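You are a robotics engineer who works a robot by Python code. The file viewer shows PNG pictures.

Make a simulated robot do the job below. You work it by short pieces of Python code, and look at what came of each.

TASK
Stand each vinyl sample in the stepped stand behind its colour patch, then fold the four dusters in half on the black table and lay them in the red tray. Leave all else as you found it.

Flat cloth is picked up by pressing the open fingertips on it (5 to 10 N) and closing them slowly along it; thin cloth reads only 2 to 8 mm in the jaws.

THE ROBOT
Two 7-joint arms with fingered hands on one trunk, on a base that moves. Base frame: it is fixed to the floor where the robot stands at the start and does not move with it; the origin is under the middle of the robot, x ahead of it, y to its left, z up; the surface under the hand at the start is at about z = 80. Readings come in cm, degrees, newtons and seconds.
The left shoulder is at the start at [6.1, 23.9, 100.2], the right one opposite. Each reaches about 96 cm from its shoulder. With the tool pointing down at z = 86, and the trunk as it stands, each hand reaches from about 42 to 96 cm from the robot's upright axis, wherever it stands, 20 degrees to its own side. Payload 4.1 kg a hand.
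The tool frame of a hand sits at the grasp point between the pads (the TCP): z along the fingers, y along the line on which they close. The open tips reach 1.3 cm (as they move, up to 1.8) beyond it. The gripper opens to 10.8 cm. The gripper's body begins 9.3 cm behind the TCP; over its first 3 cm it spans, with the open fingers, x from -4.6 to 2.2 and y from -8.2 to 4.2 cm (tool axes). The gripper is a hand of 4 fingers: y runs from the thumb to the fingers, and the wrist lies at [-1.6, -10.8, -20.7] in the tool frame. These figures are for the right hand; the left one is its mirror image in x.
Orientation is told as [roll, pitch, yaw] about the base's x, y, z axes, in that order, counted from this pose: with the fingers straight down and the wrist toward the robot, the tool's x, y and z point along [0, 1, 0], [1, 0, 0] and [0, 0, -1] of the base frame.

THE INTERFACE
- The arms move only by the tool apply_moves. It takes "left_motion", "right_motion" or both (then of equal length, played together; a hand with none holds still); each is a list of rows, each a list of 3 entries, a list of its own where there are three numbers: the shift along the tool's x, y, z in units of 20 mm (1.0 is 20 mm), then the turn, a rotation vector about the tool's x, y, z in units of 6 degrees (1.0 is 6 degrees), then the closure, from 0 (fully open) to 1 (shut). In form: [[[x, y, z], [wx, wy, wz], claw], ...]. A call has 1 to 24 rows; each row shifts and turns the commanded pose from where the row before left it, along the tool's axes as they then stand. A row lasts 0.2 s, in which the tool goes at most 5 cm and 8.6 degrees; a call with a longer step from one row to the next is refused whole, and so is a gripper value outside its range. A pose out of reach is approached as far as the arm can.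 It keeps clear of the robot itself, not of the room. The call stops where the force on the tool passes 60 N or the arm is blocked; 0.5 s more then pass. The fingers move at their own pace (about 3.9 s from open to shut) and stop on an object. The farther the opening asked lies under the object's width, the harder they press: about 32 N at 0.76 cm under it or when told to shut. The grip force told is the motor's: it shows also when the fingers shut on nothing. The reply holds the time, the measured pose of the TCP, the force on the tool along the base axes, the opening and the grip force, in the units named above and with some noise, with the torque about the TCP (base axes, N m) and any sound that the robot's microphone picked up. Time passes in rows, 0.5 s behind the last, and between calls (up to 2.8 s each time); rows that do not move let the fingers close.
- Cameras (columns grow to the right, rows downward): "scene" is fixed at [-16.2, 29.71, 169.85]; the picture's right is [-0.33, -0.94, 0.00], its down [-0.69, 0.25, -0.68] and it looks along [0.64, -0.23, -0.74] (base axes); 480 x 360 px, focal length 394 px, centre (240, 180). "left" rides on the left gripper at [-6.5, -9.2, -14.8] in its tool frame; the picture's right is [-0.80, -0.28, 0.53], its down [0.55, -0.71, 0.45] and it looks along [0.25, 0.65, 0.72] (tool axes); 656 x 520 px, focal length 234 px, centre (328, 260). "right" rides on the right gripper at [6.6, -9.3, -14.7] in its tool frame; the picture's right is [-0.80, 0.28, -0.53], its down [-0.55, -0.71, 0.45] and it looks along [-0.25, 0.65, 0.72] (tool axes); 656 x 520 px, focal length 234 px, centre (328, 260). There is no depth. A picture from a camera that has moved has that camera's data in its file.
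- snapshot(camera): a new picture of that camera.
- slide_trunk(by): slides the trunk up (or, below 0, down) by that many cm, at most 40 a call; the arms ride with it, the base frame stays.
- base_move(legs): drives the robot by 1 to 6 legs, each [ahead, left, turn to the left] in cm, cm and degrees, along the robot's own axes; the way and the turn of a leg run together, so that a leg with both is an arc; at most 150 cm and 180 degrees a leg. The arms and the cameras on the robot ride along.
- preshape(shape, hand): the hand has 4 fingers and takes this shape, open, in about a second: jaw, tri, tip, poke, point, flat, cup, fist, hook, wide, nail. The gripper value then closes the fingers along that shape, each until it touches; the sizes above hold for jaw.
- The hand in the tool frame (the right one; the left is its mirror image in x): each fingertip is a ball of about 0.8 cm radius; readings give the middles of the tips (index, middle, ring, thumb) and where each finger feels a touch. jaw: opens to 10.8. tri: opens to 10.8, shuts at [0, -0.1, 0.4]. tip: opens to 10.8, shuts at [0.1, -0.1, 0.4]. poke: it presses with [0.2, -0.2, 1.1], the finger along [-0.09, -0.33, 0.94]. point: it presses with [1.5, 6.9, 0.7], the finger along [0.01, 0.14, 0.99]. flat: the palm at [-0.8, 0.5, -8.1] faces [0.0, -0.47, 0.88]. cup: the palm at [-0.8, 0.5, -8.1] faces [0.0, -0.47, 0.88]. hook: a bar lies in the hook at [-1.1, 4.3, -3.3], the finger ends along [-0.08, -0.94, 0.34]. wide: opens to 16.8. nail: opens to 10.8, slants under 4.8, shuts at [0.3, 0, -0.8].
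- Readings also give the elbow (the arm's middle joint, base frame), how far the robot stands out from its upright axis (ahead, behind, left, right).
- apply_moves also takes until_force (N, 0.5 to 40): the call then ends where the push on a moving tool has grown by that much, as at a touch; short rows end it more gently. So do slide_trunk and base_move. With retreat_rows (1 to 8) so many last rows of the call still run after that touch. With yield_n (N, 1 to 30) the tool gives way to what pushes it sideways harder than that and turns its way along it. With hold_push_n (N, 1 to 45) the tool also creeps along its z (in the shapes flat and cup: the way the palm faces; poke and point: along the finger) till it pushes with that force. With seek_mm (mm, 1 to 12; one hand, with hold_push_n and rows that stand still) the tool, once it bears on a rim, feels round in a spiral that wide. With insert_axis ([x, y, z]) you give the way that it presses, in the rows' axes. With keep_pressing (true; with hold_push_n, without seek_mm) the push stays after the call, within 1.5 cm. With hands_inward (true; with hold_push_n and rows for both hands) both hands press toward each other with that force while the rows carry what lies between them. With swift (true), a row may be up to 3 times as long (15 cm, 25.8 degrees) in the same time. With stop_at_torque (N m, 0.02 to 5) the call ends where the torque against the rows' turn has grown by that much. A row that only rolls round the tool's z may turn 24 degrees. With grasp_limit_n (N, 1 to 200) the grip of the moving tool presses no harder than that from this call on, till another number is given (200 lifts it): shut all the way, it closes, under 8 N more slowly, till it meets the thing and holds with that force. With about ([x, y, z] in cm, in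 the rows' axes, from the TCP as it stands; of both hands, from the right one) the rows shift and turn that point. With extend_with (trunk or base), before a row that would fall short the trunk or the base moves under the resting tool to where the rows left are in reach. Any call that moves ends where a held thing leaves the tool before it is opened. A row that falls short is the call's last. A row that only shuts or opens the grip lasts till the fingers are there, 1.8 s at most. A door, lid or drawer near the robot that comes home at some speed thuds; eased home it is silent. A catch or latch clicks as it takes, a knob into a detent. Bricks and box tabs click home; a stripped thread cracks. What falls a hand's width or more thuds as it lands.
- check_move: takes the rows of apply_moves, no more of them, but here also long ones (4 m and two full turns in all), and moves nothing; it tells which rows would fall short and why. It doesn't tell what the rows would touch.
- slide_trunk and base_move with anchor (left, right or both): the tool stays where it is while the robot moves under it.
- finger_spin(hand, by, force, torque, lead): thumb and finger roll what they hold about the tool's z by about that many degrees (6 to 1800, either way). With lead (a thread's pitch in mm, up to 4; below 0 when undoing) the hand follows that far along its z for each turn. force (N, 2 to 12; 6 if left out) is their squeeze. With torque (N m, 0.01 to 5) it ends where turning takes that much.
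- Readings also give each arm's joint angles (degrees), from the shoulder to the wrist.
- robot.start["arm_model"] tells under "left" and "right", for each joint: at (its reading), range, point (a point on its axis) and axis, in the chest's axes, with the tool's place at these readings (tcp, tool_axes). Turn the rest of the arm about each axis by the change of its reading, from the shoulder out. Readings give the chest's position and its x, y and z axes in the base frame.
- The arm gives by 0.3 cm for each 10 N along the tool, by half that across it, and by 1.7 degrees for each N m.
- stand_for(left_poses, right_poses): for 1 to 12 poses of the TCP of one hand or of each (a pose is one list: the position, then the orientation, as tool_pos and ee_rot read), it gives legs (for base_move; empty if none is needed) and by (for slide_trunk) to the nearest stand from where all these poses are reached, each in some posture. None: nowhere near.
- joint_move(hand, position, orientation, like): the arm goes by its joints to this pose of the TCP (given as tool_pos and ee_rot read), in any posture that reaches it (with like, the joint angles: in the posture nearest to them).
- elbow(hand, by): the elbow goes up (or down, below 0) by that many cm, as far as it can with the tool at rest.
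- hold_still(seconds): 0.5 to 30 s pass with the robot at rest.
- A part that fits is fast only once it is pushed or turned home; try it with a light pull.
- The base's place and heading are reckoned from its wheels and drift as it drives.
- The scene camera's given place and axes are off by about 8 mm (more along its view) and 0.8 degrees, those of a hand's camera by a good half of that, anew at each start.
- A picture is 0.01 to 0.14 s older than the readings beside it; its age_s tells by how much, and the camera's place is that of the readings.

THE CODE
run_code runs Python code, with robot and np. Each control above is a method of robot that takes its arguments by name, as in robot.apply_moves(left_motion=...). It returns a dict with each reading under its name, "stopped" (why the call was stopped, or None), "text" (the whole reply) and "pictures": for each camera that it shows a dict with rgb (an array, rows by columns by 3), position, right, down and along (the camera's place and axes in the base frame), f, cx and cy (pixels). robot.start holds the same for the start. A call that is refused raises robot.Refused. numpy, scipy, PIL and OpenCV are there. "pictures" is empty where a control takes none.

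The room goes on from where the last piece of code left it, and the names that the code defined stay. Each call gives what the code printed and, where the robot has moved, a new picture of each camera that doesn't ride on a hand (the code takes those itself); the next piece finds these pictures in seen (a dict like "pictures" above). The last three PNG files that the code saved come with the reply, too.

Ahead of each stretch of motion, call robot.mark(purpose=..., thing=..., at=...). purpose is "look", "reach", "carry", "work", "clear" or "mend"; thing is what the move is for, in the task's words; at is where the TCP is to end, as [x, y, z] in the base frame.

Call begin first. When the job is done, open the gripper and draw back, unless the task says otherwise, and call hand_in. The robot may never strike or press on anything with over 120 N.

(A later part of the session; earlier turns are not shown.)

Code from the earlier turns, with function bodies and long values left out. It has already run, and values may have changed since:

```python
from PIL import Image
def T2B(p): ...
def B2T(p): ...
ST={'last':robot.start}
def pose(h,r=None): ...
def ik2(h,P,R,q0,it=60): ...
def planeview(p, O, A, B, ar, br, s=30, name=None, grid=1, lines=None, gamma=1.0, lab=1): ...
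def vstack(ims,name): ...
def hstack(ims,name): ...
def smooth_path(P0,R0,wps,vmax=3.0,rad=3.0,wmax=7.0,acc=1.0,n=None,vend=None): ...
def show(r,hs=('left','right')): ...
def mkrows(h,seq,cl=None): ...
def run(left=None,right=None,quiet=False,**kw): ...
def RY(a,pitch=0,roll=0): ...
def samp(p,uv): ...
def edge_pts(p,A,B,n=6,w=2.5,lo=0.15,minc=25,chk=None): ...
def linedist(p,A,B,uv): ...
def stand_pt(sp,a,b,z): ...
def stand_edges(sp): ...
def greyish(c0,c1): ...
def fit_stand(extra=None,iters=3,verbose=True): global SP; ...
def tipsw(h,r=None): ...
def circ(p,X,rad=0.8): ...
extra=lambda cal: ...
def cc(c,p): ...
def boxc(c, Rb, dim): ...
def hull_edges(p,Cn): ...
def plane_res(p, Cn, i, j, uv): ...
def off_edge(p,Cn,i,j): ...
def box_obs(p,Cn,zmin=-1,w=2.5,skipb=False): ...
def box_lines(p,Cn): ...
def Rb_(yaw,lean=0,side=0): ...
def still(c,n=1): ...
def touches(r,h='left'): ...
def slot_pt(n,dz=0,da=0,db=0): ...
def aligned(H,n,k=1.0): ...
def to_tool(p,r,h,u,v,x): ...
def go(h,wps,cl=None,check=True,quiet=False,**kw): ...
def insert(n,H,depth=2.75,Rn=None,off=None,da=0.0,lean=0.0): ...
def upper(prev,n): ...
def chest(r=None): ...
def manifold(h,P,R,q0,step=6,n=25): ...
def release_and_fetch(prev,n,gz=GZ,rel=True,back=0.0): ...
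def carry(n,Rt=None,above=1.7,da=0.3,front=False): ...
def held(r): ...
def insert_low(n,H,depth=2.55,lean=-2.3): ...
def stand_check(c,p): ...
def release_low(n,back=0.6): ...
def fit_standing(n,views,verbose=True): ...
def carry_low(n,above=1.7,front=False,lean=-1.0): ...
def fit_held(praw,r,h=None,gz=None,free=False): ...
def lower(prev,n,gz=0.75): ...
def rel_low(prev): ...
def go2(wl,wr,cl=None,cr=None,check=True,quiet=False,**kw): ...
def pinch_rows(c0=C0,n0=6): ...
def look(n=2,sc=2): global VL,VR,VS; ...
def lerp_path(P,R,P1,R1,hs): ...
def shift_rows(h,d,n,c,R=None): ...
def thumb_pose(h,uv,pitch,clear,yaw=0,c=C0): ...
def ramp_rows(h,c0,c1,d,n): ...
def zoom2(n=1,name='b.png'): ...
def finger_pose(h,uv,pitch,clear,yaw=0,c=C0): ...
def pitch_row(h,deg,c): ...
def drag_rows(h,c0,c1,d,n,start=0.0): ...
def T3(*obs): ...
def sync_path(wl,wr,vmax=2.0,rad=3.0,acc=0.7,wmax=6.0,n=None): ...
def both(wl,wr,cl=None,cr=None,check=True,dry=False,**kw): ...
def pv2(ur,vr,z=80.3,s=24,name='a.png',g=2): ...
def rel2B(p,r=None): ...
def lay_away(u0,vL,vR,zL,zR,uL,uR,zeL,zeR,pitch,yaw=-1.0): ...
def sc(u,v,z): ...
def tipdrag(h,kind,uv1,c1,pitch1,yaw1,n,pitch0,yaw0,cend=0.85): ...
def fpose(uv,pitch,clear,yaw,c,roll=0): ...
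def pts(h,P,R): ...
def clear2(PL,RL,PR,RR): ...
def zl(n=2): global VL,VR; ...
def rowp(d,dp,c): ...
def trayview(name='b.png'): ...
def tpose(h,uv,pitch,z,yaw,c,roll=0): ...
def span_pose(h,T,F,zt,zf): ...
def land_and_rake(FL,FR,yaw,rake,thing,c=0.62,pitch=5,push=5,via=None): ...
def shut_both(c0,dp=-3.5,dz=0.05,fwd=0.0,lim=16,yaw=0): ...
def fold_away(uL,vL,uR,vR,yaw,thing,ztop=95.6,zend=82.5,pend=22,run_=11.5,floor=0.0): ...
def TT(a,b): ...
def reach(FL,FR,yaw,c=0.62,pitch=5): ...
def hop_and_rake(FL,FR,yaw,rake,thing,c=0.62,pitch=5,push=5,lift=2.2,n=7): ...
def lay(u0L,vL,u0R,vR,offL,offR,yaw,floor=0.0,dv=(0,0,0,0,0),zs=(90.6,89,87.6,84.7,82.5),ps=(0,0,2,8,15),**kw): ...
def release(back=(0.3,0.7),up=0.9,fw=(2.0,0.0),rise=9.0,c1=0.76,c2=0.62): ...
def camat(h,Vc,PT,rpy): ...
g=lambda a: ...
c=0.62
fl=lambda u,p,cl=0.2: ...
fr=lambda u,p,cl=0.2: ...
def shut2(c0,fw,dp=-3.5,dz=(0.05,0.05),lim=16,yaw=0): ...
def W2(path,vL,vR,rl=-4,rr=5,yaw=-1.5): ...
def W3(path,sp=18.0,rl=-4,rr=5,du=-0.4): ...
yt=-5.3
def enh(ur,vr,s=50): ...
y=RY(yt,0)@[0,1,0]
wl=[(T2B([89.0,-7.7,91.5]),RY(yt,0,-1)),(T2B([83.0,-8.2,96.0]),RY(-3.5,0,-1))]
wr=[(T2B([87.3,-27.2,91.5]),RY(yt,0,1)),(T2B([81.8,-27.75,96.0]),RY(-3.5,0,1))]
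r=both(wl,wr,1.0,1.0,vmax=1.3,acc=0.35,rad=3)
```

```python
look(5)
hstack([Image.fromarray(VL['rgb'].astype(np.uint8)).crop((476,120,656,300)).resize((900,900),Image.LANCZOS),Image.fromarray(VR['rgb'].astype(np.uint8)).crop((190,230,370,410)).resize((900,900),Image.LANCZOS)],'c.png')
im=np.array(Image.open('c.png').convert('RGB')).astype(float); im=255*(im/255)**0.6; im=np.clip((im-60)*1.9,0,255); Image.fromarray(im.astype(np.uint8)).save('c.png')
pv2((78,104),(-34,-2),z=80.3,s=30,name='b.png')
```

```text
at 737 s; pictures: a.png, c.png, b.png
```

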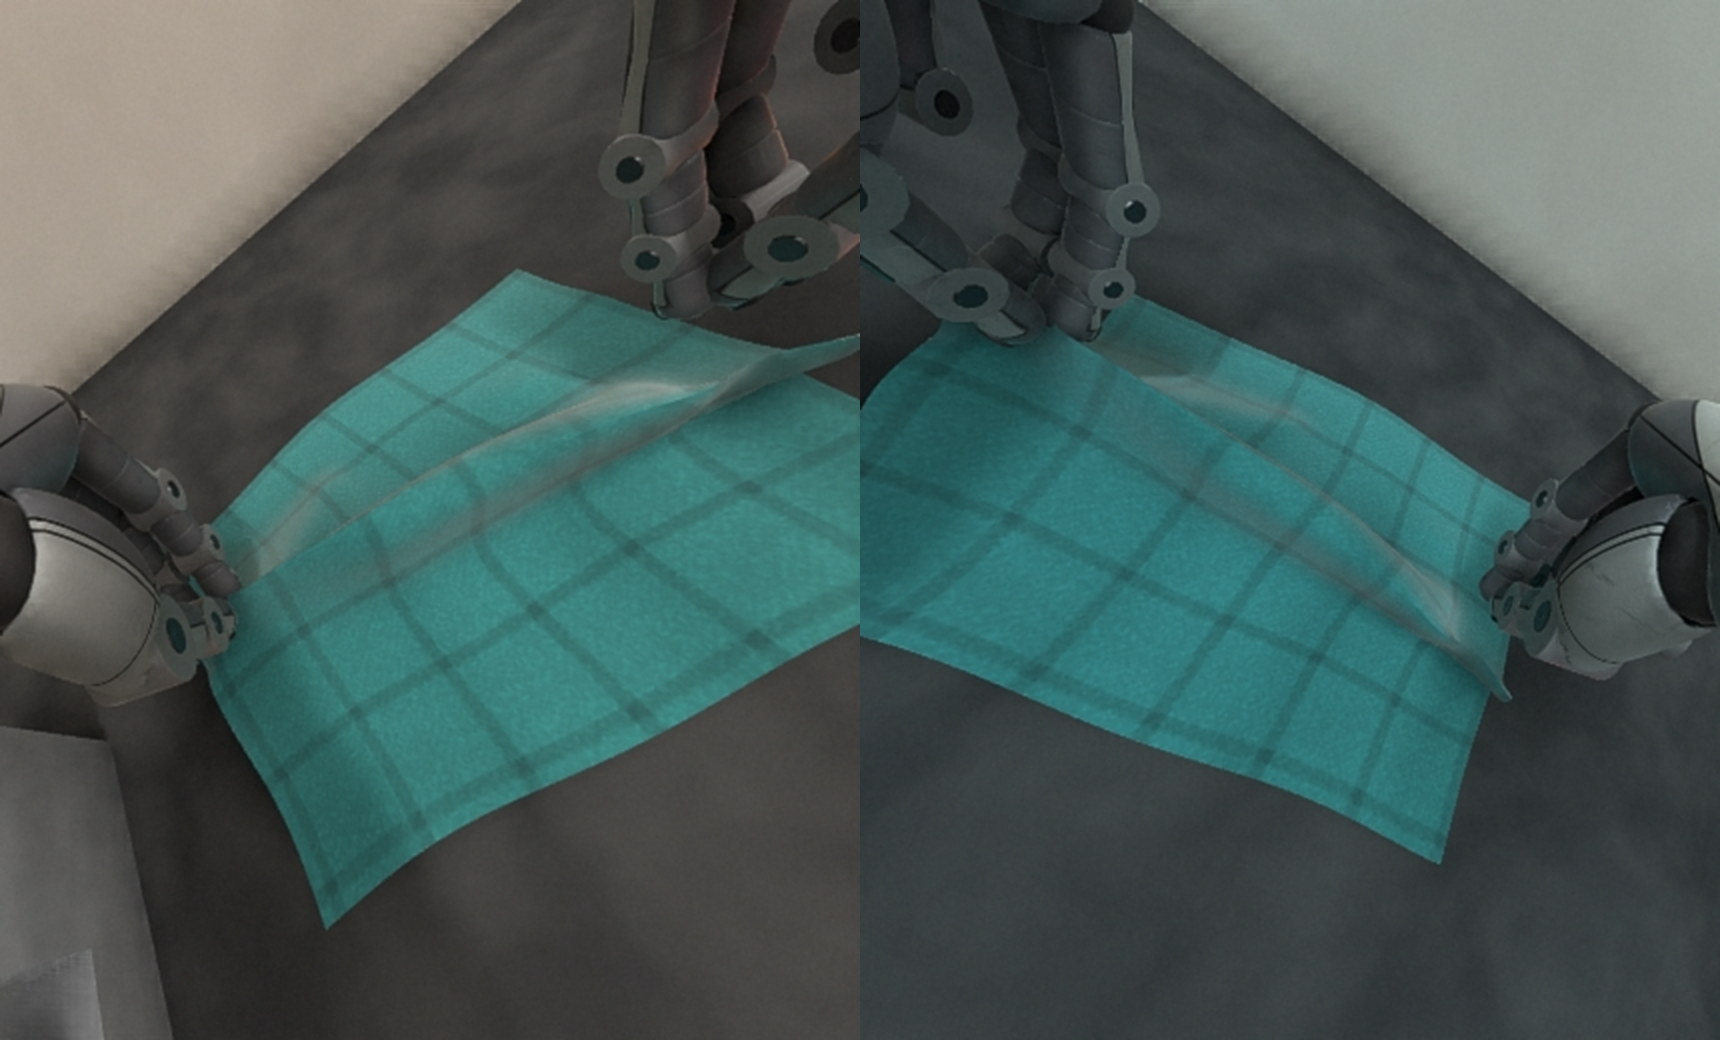

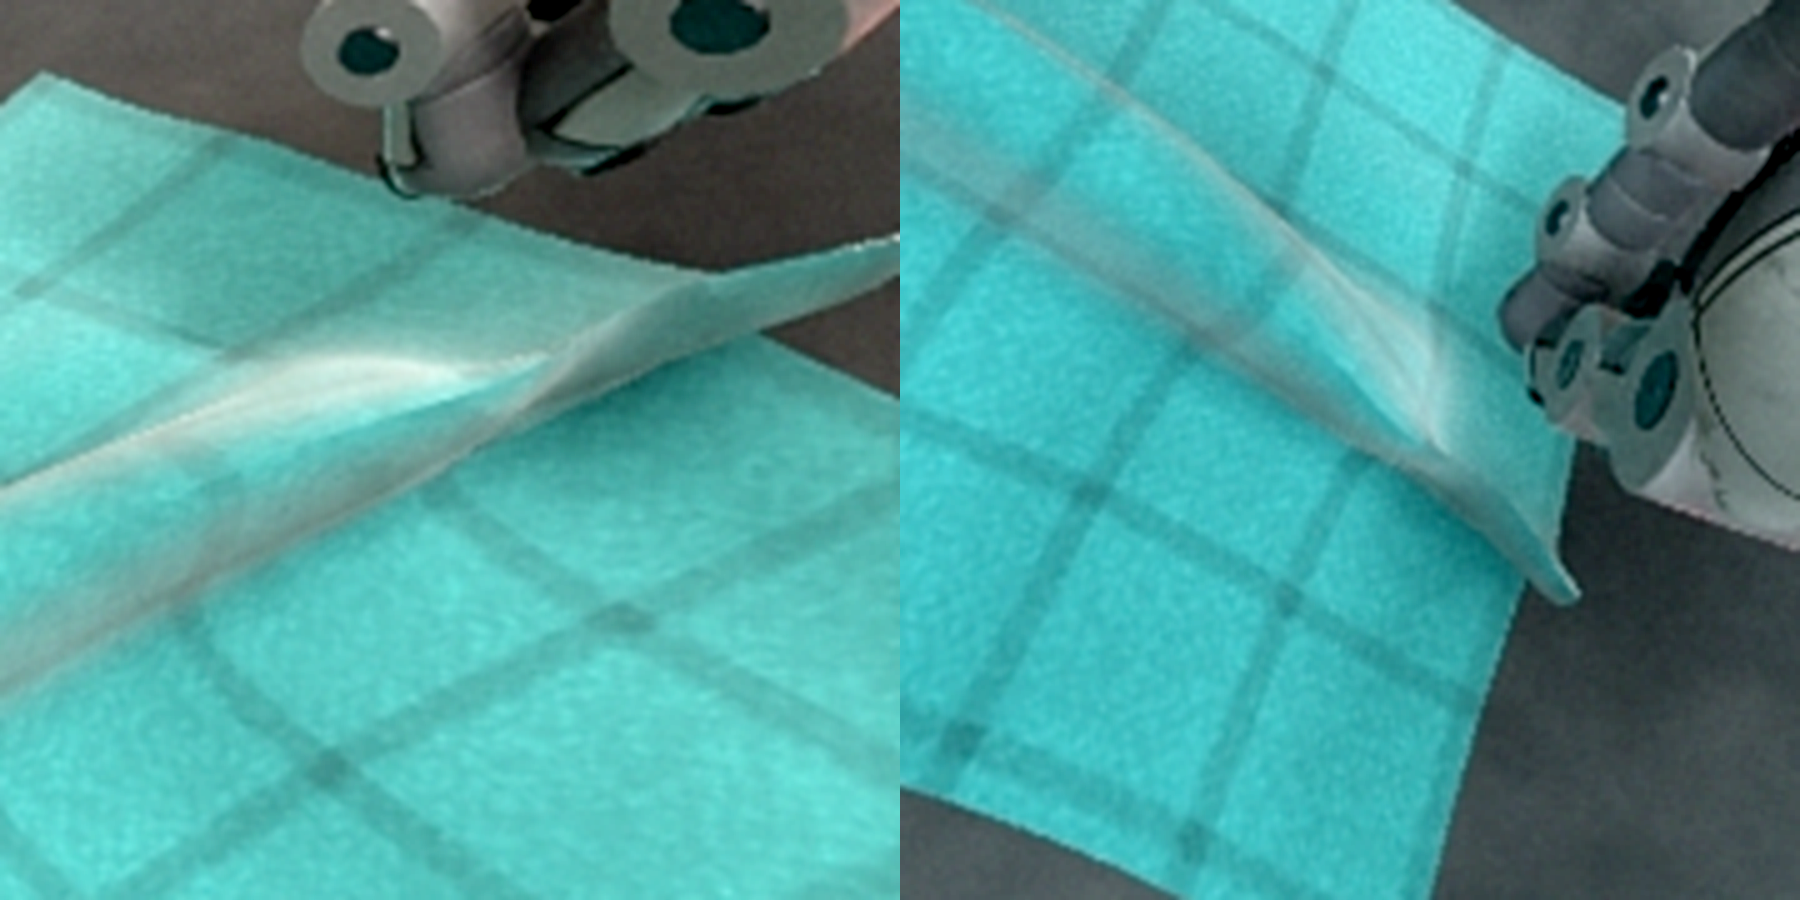

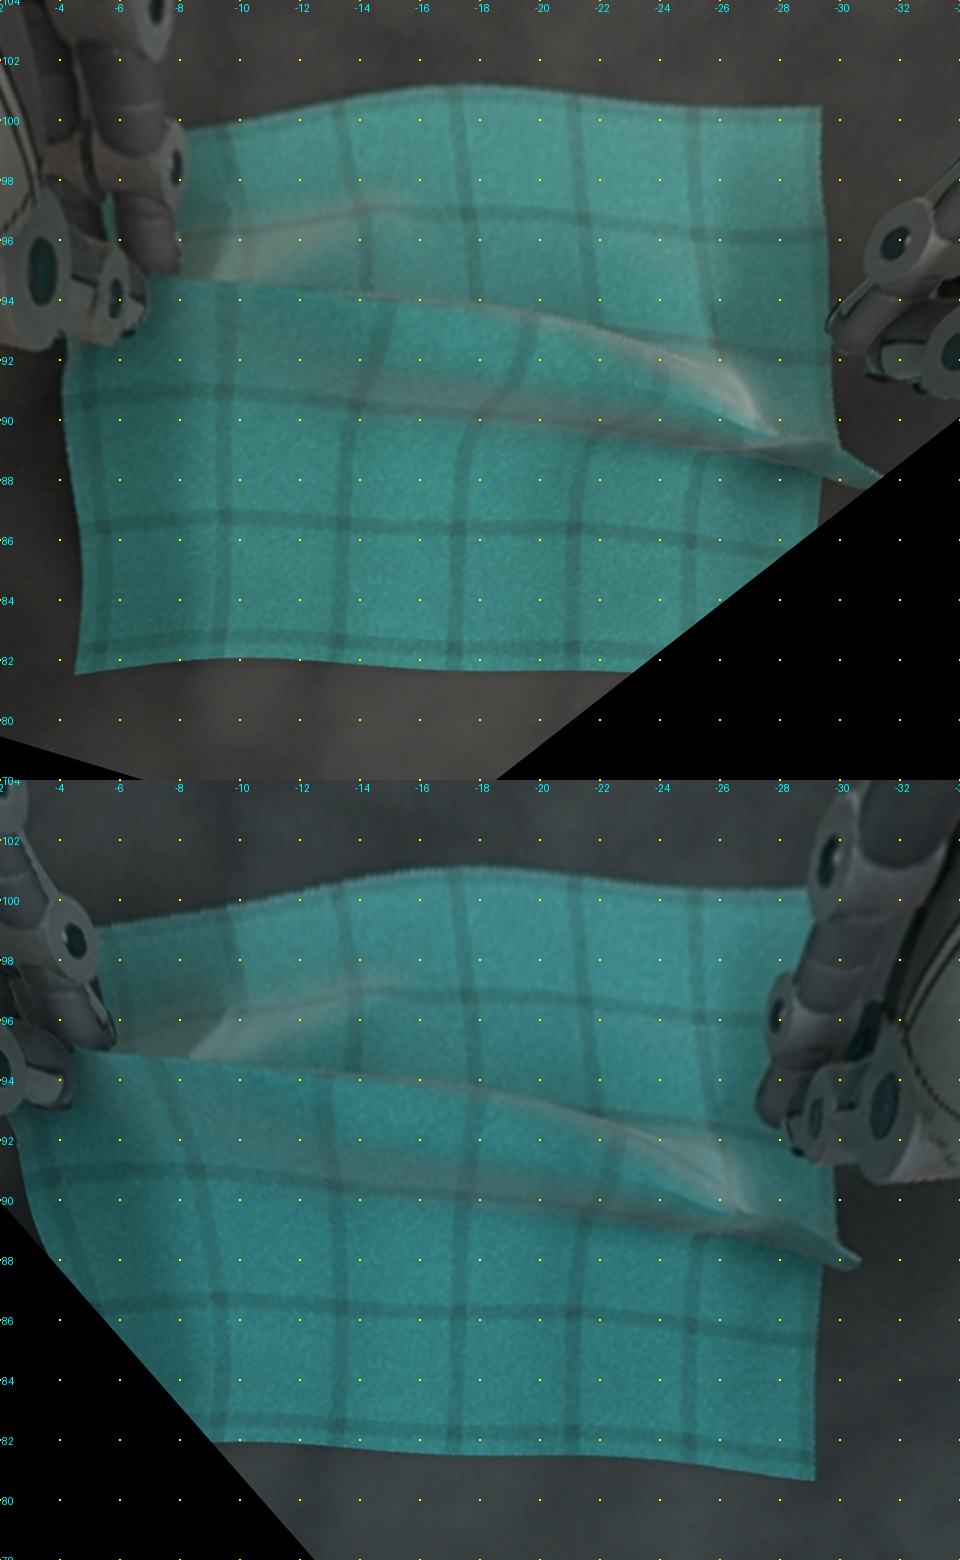

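```python
R=RY(yt,3,4); P=T2B([88.7,-26.5,81.7])
PL,RL=pose('left'); print(clear2(PL,RL,P,R),clear2(PL,RL,P+[0,0,4.6],R))
robot.mark(purpose='mend',thing='teal duster',at=[float(x) for x in P])
P0,R0=pose('right'); Pm=T2B([88.7,-26.7,86.0])
seq=smooth_path(P0,R0,[(Pm,R)],n=7)
rows=mkrows('right',seq,np.linspace(1.0,0.6,8)[1:])
rows+=[[list(map(float,R.T@np.array(d)/2)),[0,0,0],0.6] for d in [(P-Pm)*w for w in (0.1,0.22,0.28,0.22,0.12,0.06)]]
r=run(right=rows)
print(r['right_fingertips'])
look(3)
```

```text
(2.7, 'cam', 'cam') (1.7, 'cam', 'cam')
t 740.2 stopped: None
right T [ 88.74 -26.53  81.64] rot [3.7, 2.9, 7.9] F [-0.6, -1.3, -1.3] w 4.29 gf 0.0 q [89, 45, -77, 81, -111, 68, -116]
[[0.98, 2.9, 0.34], [-0.9, 2.88, 0.35], [-2.72, -0.85, -6.02], [-0.19, -2.98, 0.25]]
at 740 s; pictures: scene, a.png
```

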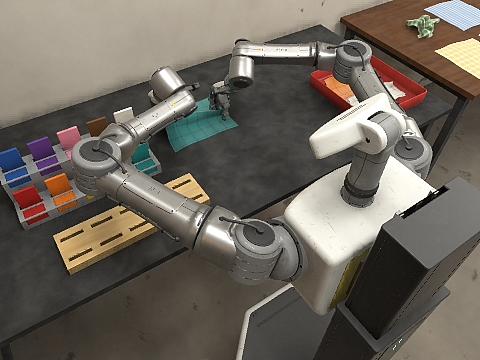

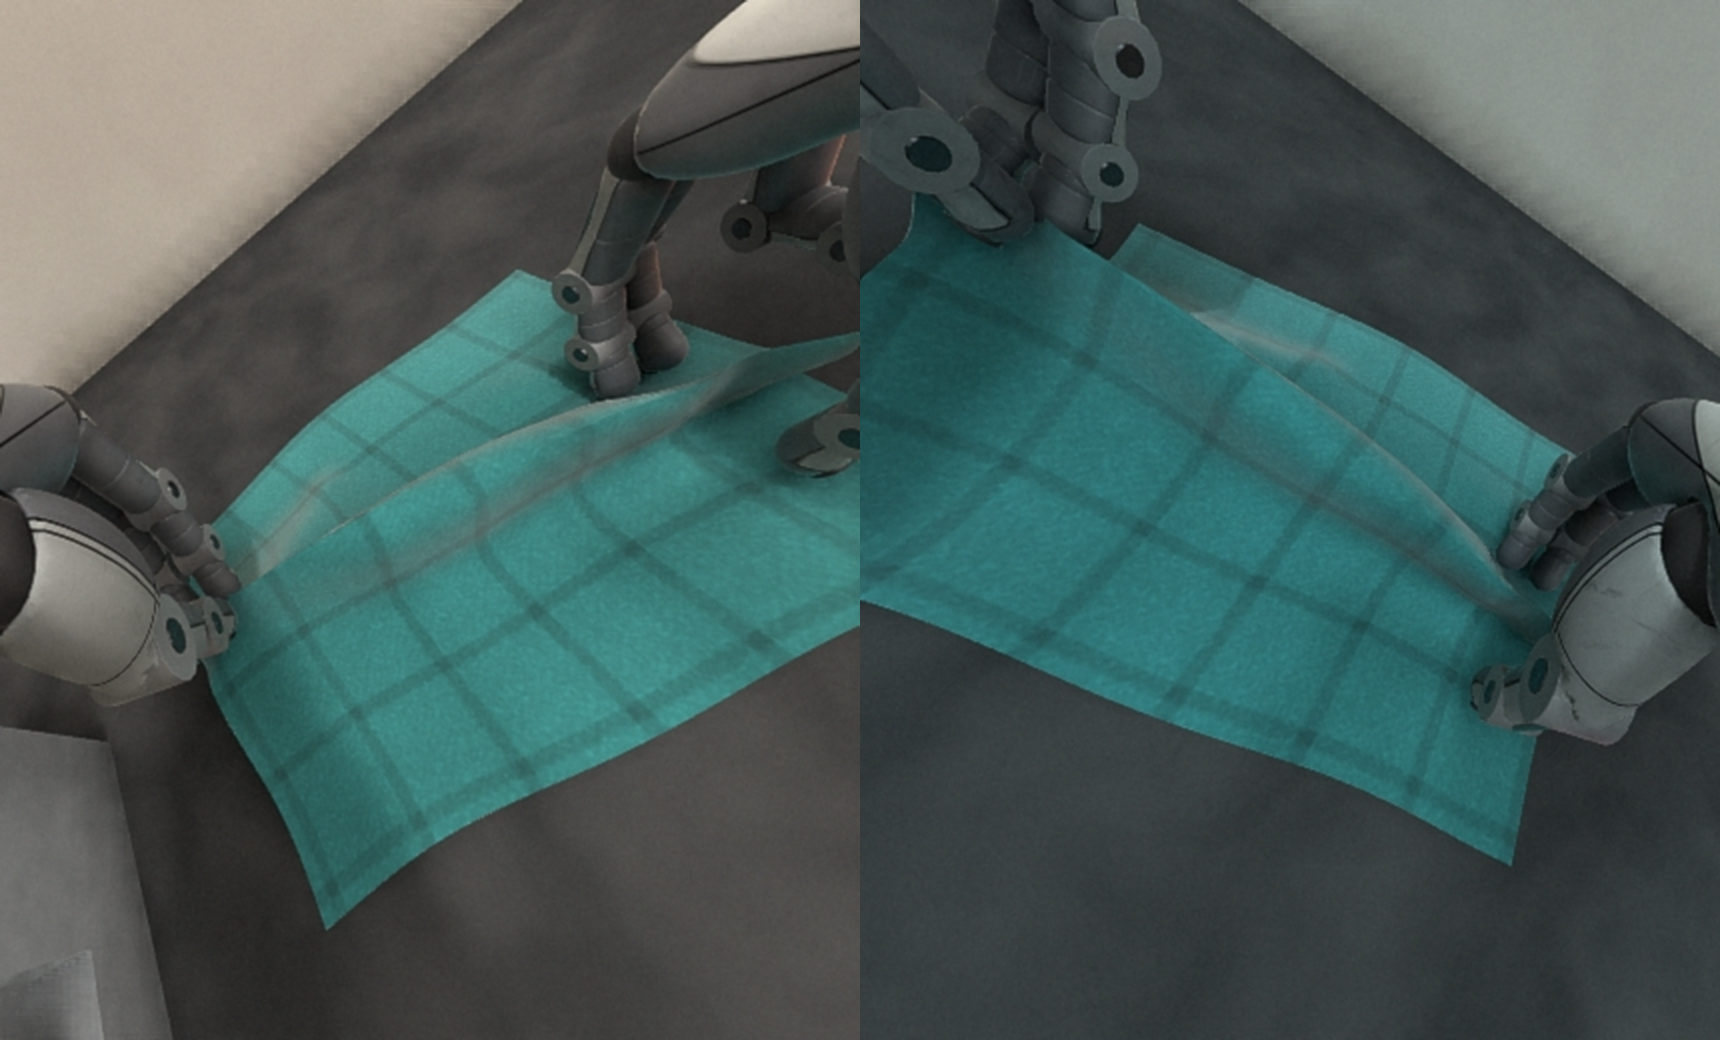

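```python
robot.mark(purpose='work',thing='teal duster',at=[float(x) for x in pose('right')[0]+0.6*y])
cs=list(np.minimum(1,0.6+0.05*np.arange(1,9)))
R=pose('right')[1]
rows=[[list(map(float,R.T@(y*0.6/8)/2)),[0,0,0],float(cc_)] for cc_ in cs]+still(1.0,3)
r=run(right=rows,grasp_limit_n=14)
print(r['right_fingertips'])
look(3)
```

```text
t 745.4 stopped: None
right T [ 89.21 -26.56  81.65] rot [3.7, 2.9, 7.9] F [-0.9, 0.4, -2.8] w 0.49 gf 14.2 q [89, 45, -77, 80, -111, 68, -116]
  | left_mean force: [-0.26, -0.29, 0.26]
  | right_mean force: [-0.8, 0.43, -2.76]
[[0.92, 0.84, 0.44], [-0.98, 0.7, 0.28], [-2.7, -0.36, -7.1], [0.18, -0.4, 0.07]]
at 747 s; pictures: scene, a.png
```

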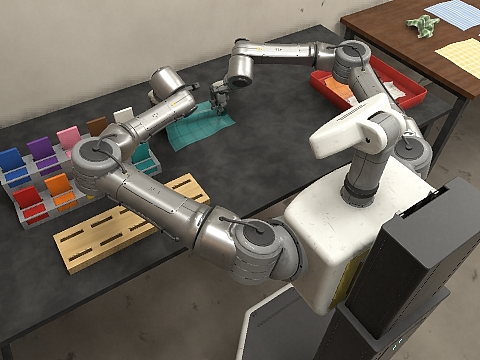

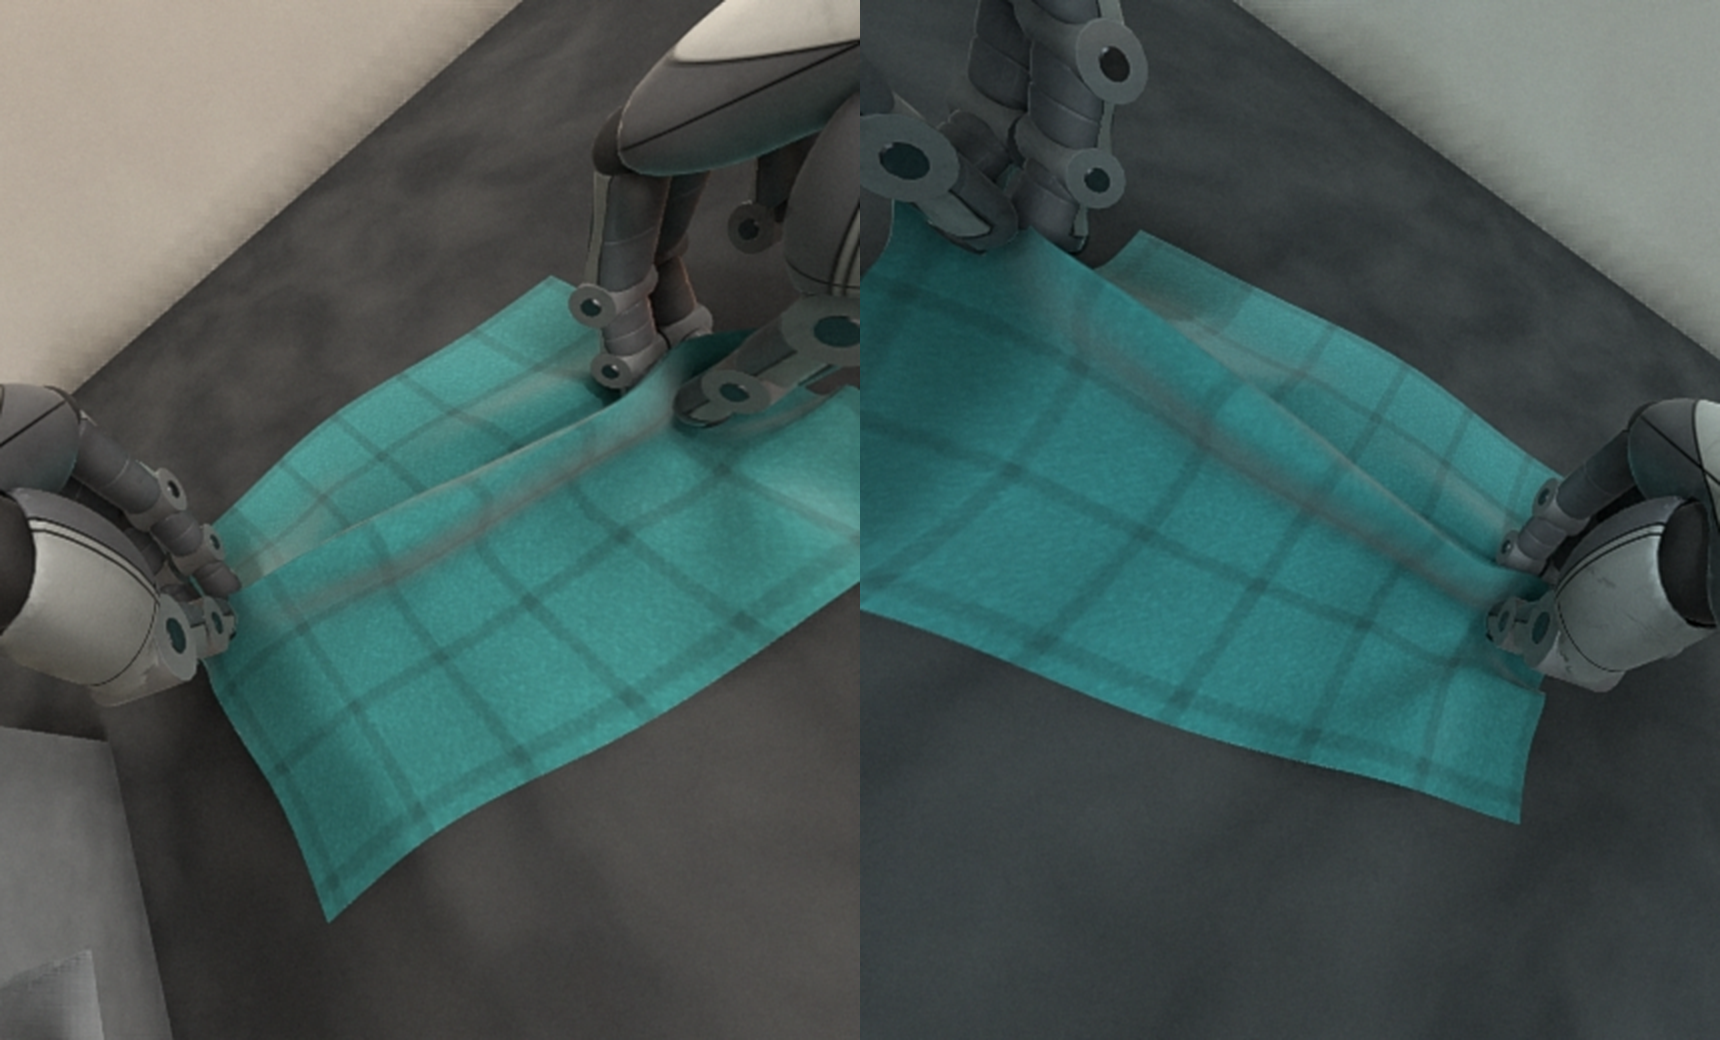

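```python
wl=[(T2B([89.5,-7.7,90.5]),RY(yt,0,-1.5)),(T2B([83.0,-8.2,96.0]),RY(-3.5,0,-2))]
wr=[(T2B([87.8,-26.7,88.8]),RY(yt,1,3)),(T2B([81.8,-27.2,94.5]),RY(-3.5,0,3))]
print([clear2(*a,*b) for a,b in zip(wl,wr)])
robot.mark(purpose='work',thing='teal duster',at=[float(x) for x in wl[-1][0]])
r=both(wl,wr,1.0,1.0,vmax=1.4,acc=0.35,rad=3)
print(r['left_fingertips'],r['right_fingertips'])
look(3)
```

```text
[(1.7, 'cam', 'cam'), (1.8, 'cam', 'cam')]
t 750.6 stopped: None
left T [82.96 -8.19 96.01] rot [-1.9, -0.2, 9.5] F [-1.1, -0.2, -1.1] w 0.49 gf 16.6 q [98, 59, -76, 116, 71, -77, 81]
right T [ 81.88 -27.26  94.53] rot [3.2, 0.5, 9.9] F [-1.9, -1.5, -0.3] w 0.17 gf 13.5 q [99, 54, -72, 94, -104, 78, -114]
[[-0.89, 1.12, 0.4], [0.98, 0.65, 0.34], [2.7, -0.39, -7.13], [-0.2, -0.25, 0.14]] [[0.92, 0.84, 0.44], [-1.02, 0.71, 0.24], [-2.7, -0.36, -7.1], [0.18, -0.36, 0.19]]
at 752 s; pictures: scene, a.png
```

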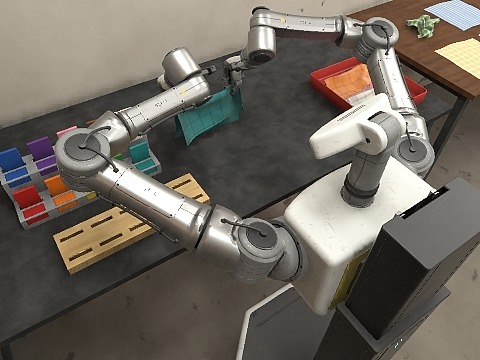

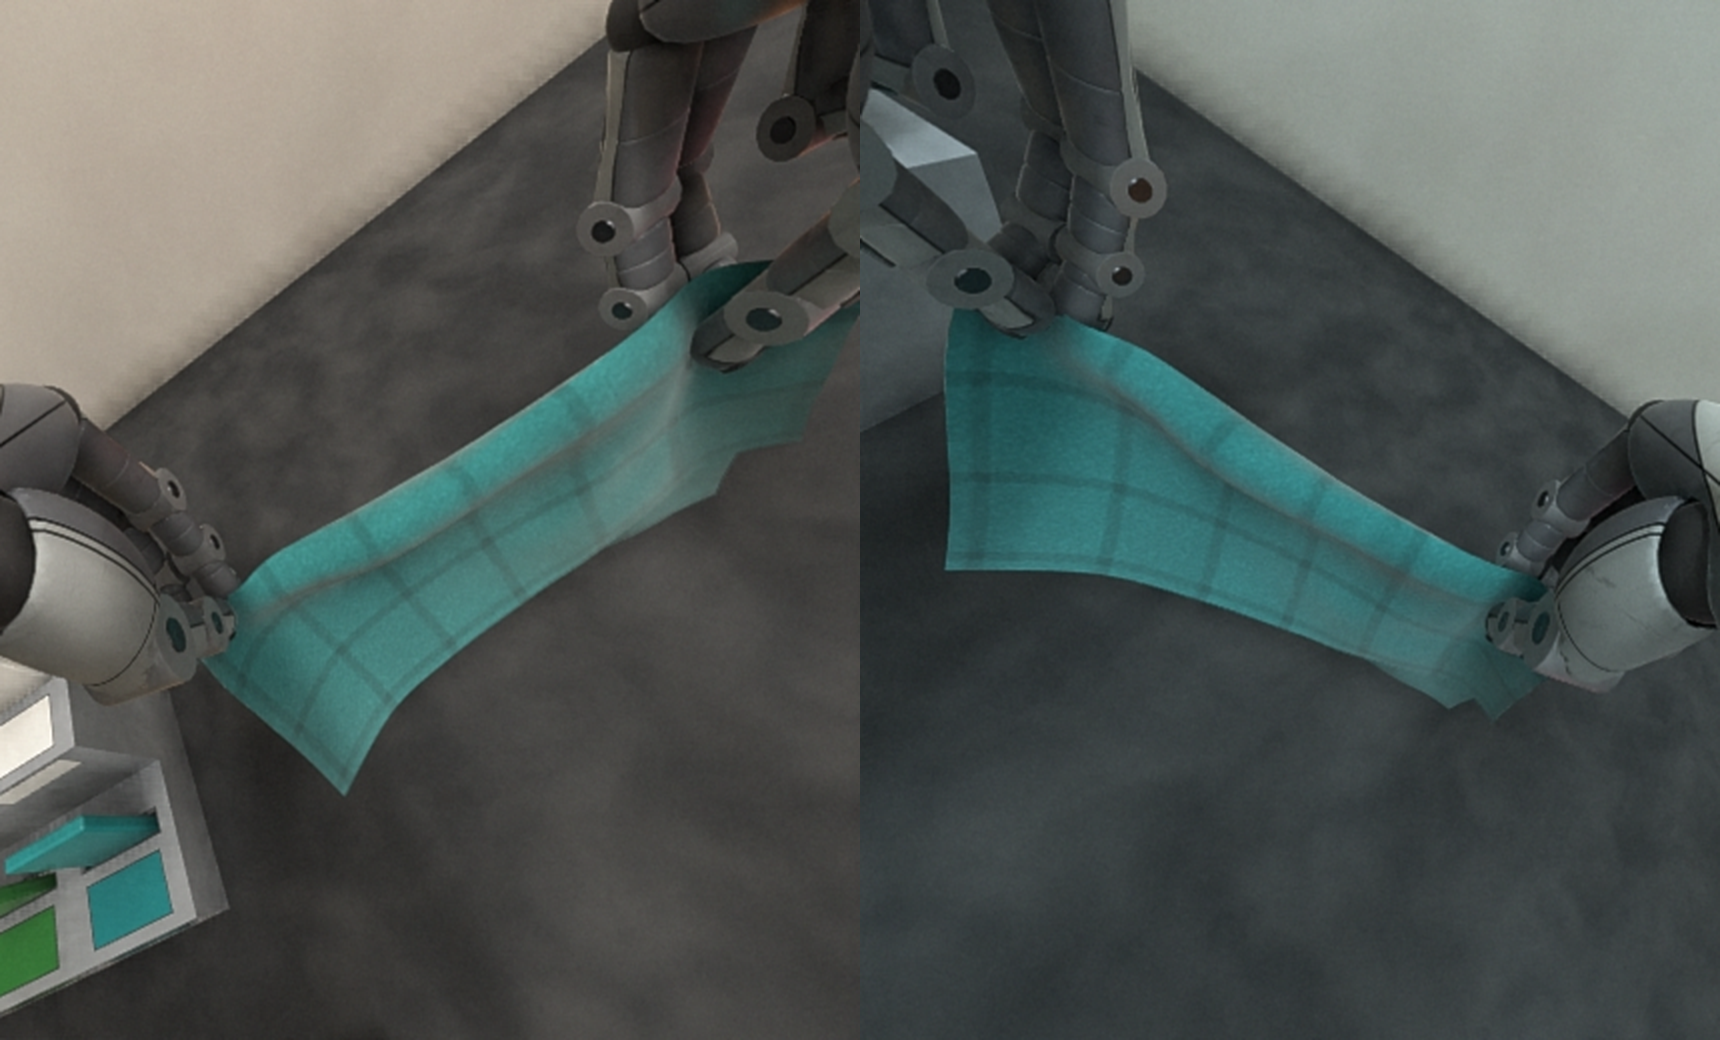

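```python
for a,b in [((345,795),(946,570)),((803,440),(1494,720)),((715,493),(1450,708)),((452,645),(1215,597)),((525,592),(1288,622))]:
    p,e=TT(a,b); print(np.round(p,1),np.round(np.abs(e).max(),1))
Image.fromarray(VS['rgb'].astype(np.uint8)).crop((160,60,260,160)).resize((1000,1000),Image.LANCZOS).save('b.png')
```

```text
[77.4 -7.1 84.9] 1.1
[ 80.1 -30.8  86.6] 0.9
[ 81.1 -29.6  82.4] 0.0
[ 81.  -15.4  83.8] 0.2
[ 80.6 -19.3  86.2] 0.6
at 752 s; pictures: b.png
```

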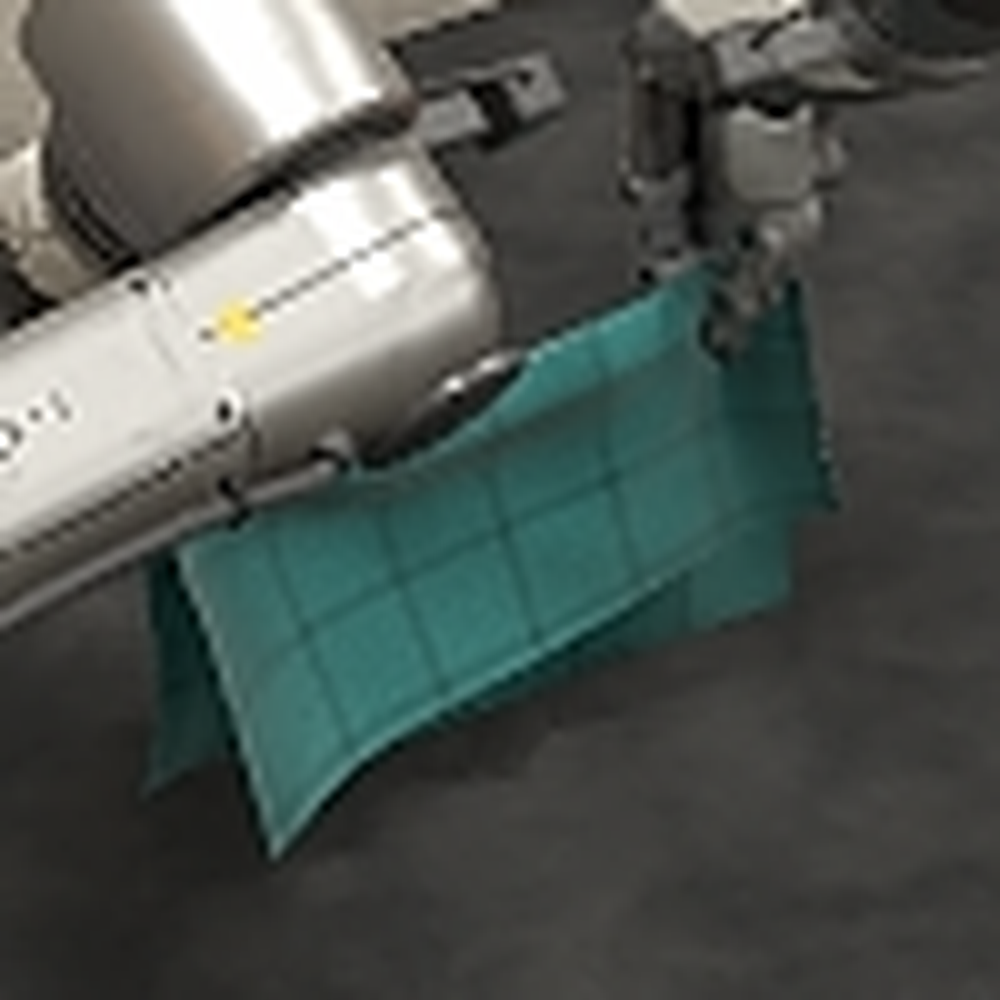

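```python
def sray(px,py,p=None):
    p=p or VS
    d=np.array(p['along'])+np.array(p['right'])*(px-p['cx'])/p['f']+np.array(p['down'])*(py-p['cy'])/p['f']
    o=np.array(p['position']); return B2T(o),B2T(o+d)-B2T(o)
for nm,(x,y_) in dict(NL=(275,860),FL=(145,797),NR=(838,508),FR=(788,603),fmid=(560,678)).items():
    o,d=sray(160+x/10-0.5,60+y_/10-0.5)
    print(nm,[ (o+d*(z-o[2])/d[2]).round(1).tolist() for z in (82.4,83.5,84.9,86.6)])
```

```text
NL [[78.1, -5.8, 82.4], [77.0, -5.3, 83.5], [75.6, -4.7, 84.9], [73.9, -4.0, 86.6]]
FL [[83.1, -3.7, 82.4], [81.9, -3.2, 83.5], [80.5, -2.6, 84.9], [78.7, -1.9, 86.6]]
NR [[83.5, -31.4, 82.4], [82.3, -30.6, 83.5], [80.9, -29.6, 84.9], [79.1, -28.4, 86.6]]
FR [[80.0, -27.0, 82.4], [78.9, -26.3, 83.5], [77.5, -25.3, 84.9], [75.8, -24.2, 86.6]]
fmid [[80.9, -18.3, 82.4], [79.7, -17.6, 83.5], [78.3, -16.8, 84.9], [76.6, -15.8, 86.6]]
at 752 s; pictures: none, as the robot has not moved
```

```python
def W4(x0L,vL,x0R,vR,Lp,Rp,floor=80.2,yaw=-5,rl=-2,rr=3):
    y_=RY(yaw,0)@[0,1,0]
    wl=[(T2B([x0L,vL,floor+h])+x*y_,RY(yaw,p,rl)) for x,h,p in Lp]
    wr=[(T2B([x0R,vR,floor+h])+x*y_,RY(yaw,p,rr)) for x,h,p in Rp]
    return wl,wr
Lp=[(-0.3,12.5,0),(2.2,11.4,0),(3.6,10.4,0),(4.6,9.6,0),(7.2,7.2,3),(9.8,4.8,7),(12.2,2.5,12)]
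Rp=[(0.7,12.3,0),(2.8,10.8,0),(3.2,9.4,0),(2.0,8.4,0),(4.2,7.0,5),(6.5,4.9,13),(8.3,2.4,22)]
wl,wr=W4(83.4,-8.3,81.1,-27.1,Lp,Rp)
print([clear2(*a,*b)[0] for a,b in zip(wl,wr)],[round(float(np.linalg.norm(a[0]-b[0])),1) for a,b in zip(wl,wr)])
both(wl,wr,1.0,1.0,vmax=1.2,acc=0.45,rad=0.6,dry=True)
```

```text
[1.5, 1.5, 1.6, 2.3, 2.1, 1.9, 1.7] [18.9, 18.9, 19.0, 19.2, 19.3, 19.3, 19.5]
19 every row is in reach
left fingertips at the last pose, as now bent (base frame): [[96.2, 12.1, 82.0], [95.6, 14.0, 82.1], [95.7, 16.0, 89.5], [94.9, 12.7, 82.6]]
right fingertips at the last pose, as now bent (base frame): [[94.0, -5.5, 81.9], [94.1, -7.5, 82.1], [96.1, -9.3, 89.2], [93.0, -6.4, 82.6]]
at 754 s; pictures: scene
```

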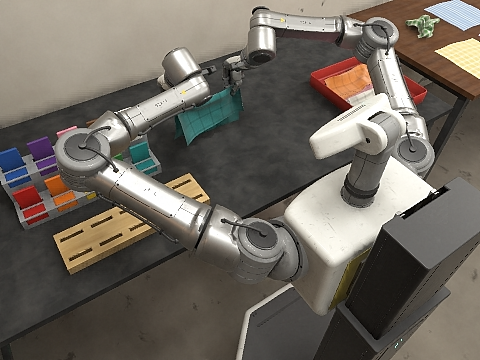

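```python
robot.mark(purpose='work',thing='teal duster',at=[float(x) for x in wl[-1][0]])
r=both(wl,wr,1.0,1.0,vmax=1.1,acc=0.45,rad=0.6)
print(r['left_fingertips'],r['right_fingertips'])
look(3)
pv2((76,100),(-34,-2),z=80.5,s=26,name='b.png')
```

```text
t 758.3 stopped: None
left T [95.53 -9.38 82.65] rot [-2.0, 12.1, 8.4] F [-1.5, 0.6, 0.1] w 0.49 gf 15.7 q [90, 40, -82, 78, 78, -68, 58]
right T [ 89.47 -27.86  82.69] rot [3.1, 21.3, 8.4] F [1.6, -1.0, 0.3] w 0.13 gf 13.6 q [89, 39, -74, 59, -94, 79, -137]
[[-0.89, 1.12, 0.4], [0.98, 0.65, 0.34], [2.7, -0.39, -7.13], [-0.2, -0.25, 0.14]] [[0.92, 0.84, 0.44], [-1.02, 0.71, 0.24], [-2.7, -0.36, -7.1], [0.18, -0.36, 0.19]]
at 758 s; pictures: scene, a.png, b.png
```

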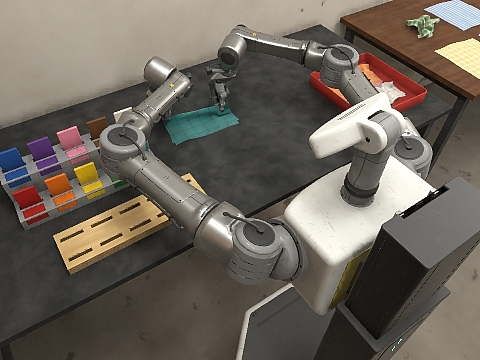

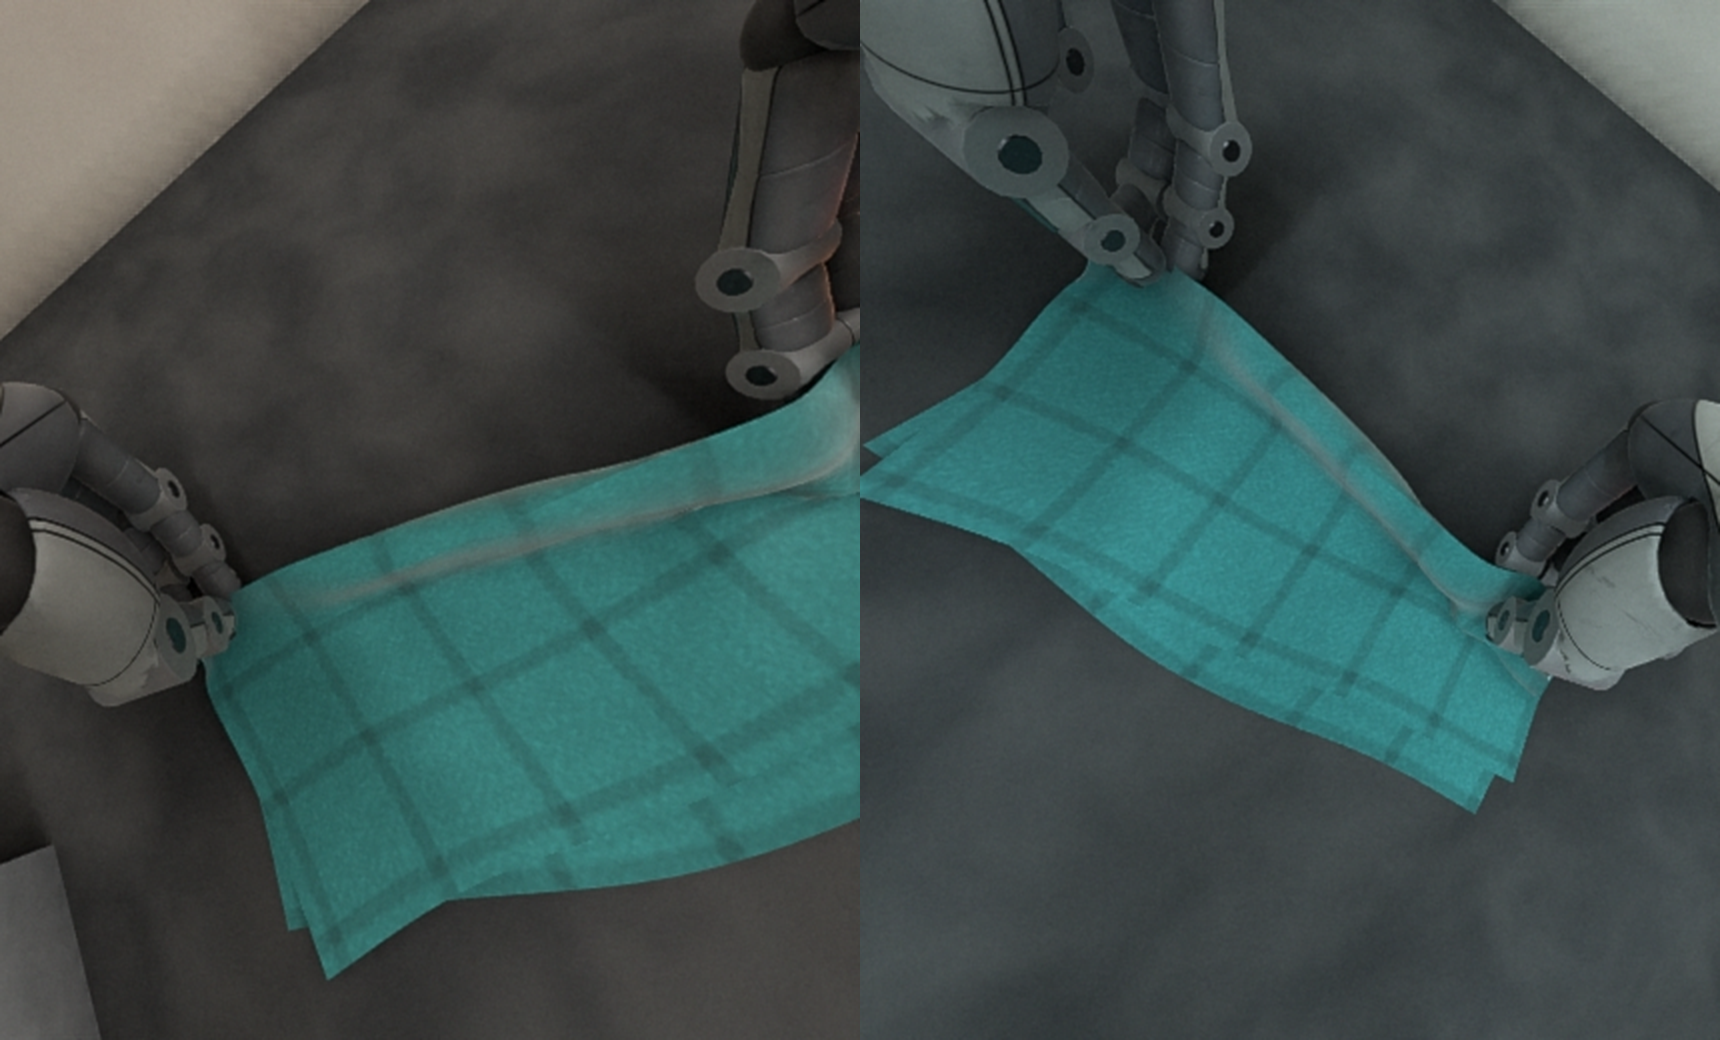

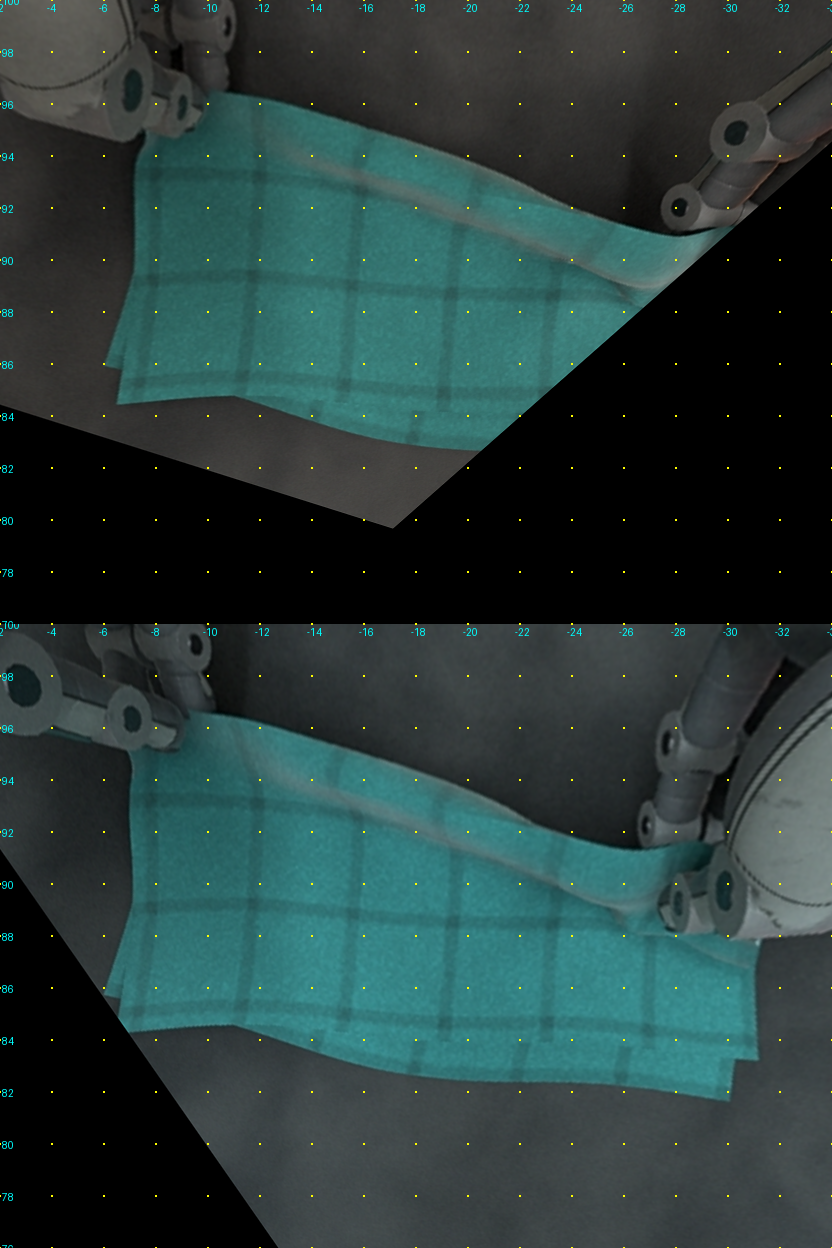

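```python
wl=[(T2B([91,-9.2,90.5]),RY(-5,5,-2)),(T2B([84,-12,98.5]),RY(-3.5,0,-2)),(T2B([68,-28,99.6]),RY(-2,0,-2))]
wr=[(T2B([87.3,-28.0,89.5]),RY(-5,9,3)),(T2B([82.6,-31,97.8]),RY(-3.5,0,3)),(T2B([67.3,-47,99.0]),RY(-2,0,3))]
print([clear2(*a,*b)[0] for a,b in zip(wl,wr)])
both(wl,wr,1.0,1.0,vmax=2.6,acc=0.5,rad=5,dry=True)
robot.mark(purpose='carry',thing='teal duster',at=[float(x) for x in wl[-1][0]])
r=both(wl,wr,1.0,1.0,vmax=2.6,acc=0.5,rad=5)
print(r['left_fingertips'],r['right_fingertips'])
if r['stopped'] is None:
    robot.mark(purpose='carry',thing='teal duster',at=[float(x) for x in T2B([64,-71,99.6])])
    r=robot.base_move(legs=[[-3,-44,0]]); ST['last']=r
    print(r['stopped'],r['robot x, y, heading'],[B2T(pose(h)[0]).round(1) for h in ('left','right')],r['left_grip_width'],r['right_grip_width'])
look(3)
pv2((48,90),(-100,-60),z=84.8,s=18,name='b.png')
```

```text
[1.7, 1.7, 1.6]
22 every row is in reach
left fingertips at the last pose, as now bent (base frame): [[73.9, -12.3, 99.2], [73.2, -10.6, 99.3], [71.7, -8.8, 106.6], [72.5, -11.9, 99.5]]
right fingertips at the last pose, as now bent (base frame): [[77.0, -29.1, 98.6], [77.1, -31.1, 98.7], [76.5, -33.3, 105.9], [75.9, -30.1, 98.8]]
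t 764.0 stopped: None
left T [ 68.08 -28.04  99.62] rot [-2.3, 0.1, 11.3] F [-0.6, 0.0, -1.2] w 0.49 gf 16.2 q [113, 36, -74, 121, 80, -92, 110]
right T [ 67.34 -46.96  98.99] rot [3.1, 0.2, 11.1] F [-2.4, 0.1, -0.9] w 0.17 gf 14.3 q [94, 93, -66, 117, -89, 75, -129]
[[-0.89, 1.12, 0.4], [0.98, 0.65, 0.34], [2.7, -0.39, -7.13], [-0.2, -0.25, 0.14]] [[0.92, 0.84, 0.44], [-1.02, 0.71, 0.24], [-2.7, -0.36, -7.1], [0.18, -0.36, 0.19]]
None [25.63, -56.32, 11.0] [array([ 63.6, -72.2,  99.6]), array([ 62.7, -91.1,  99. ])] 0.49 0.17
at 768 s; pictures: scene, a.png, b.png
```

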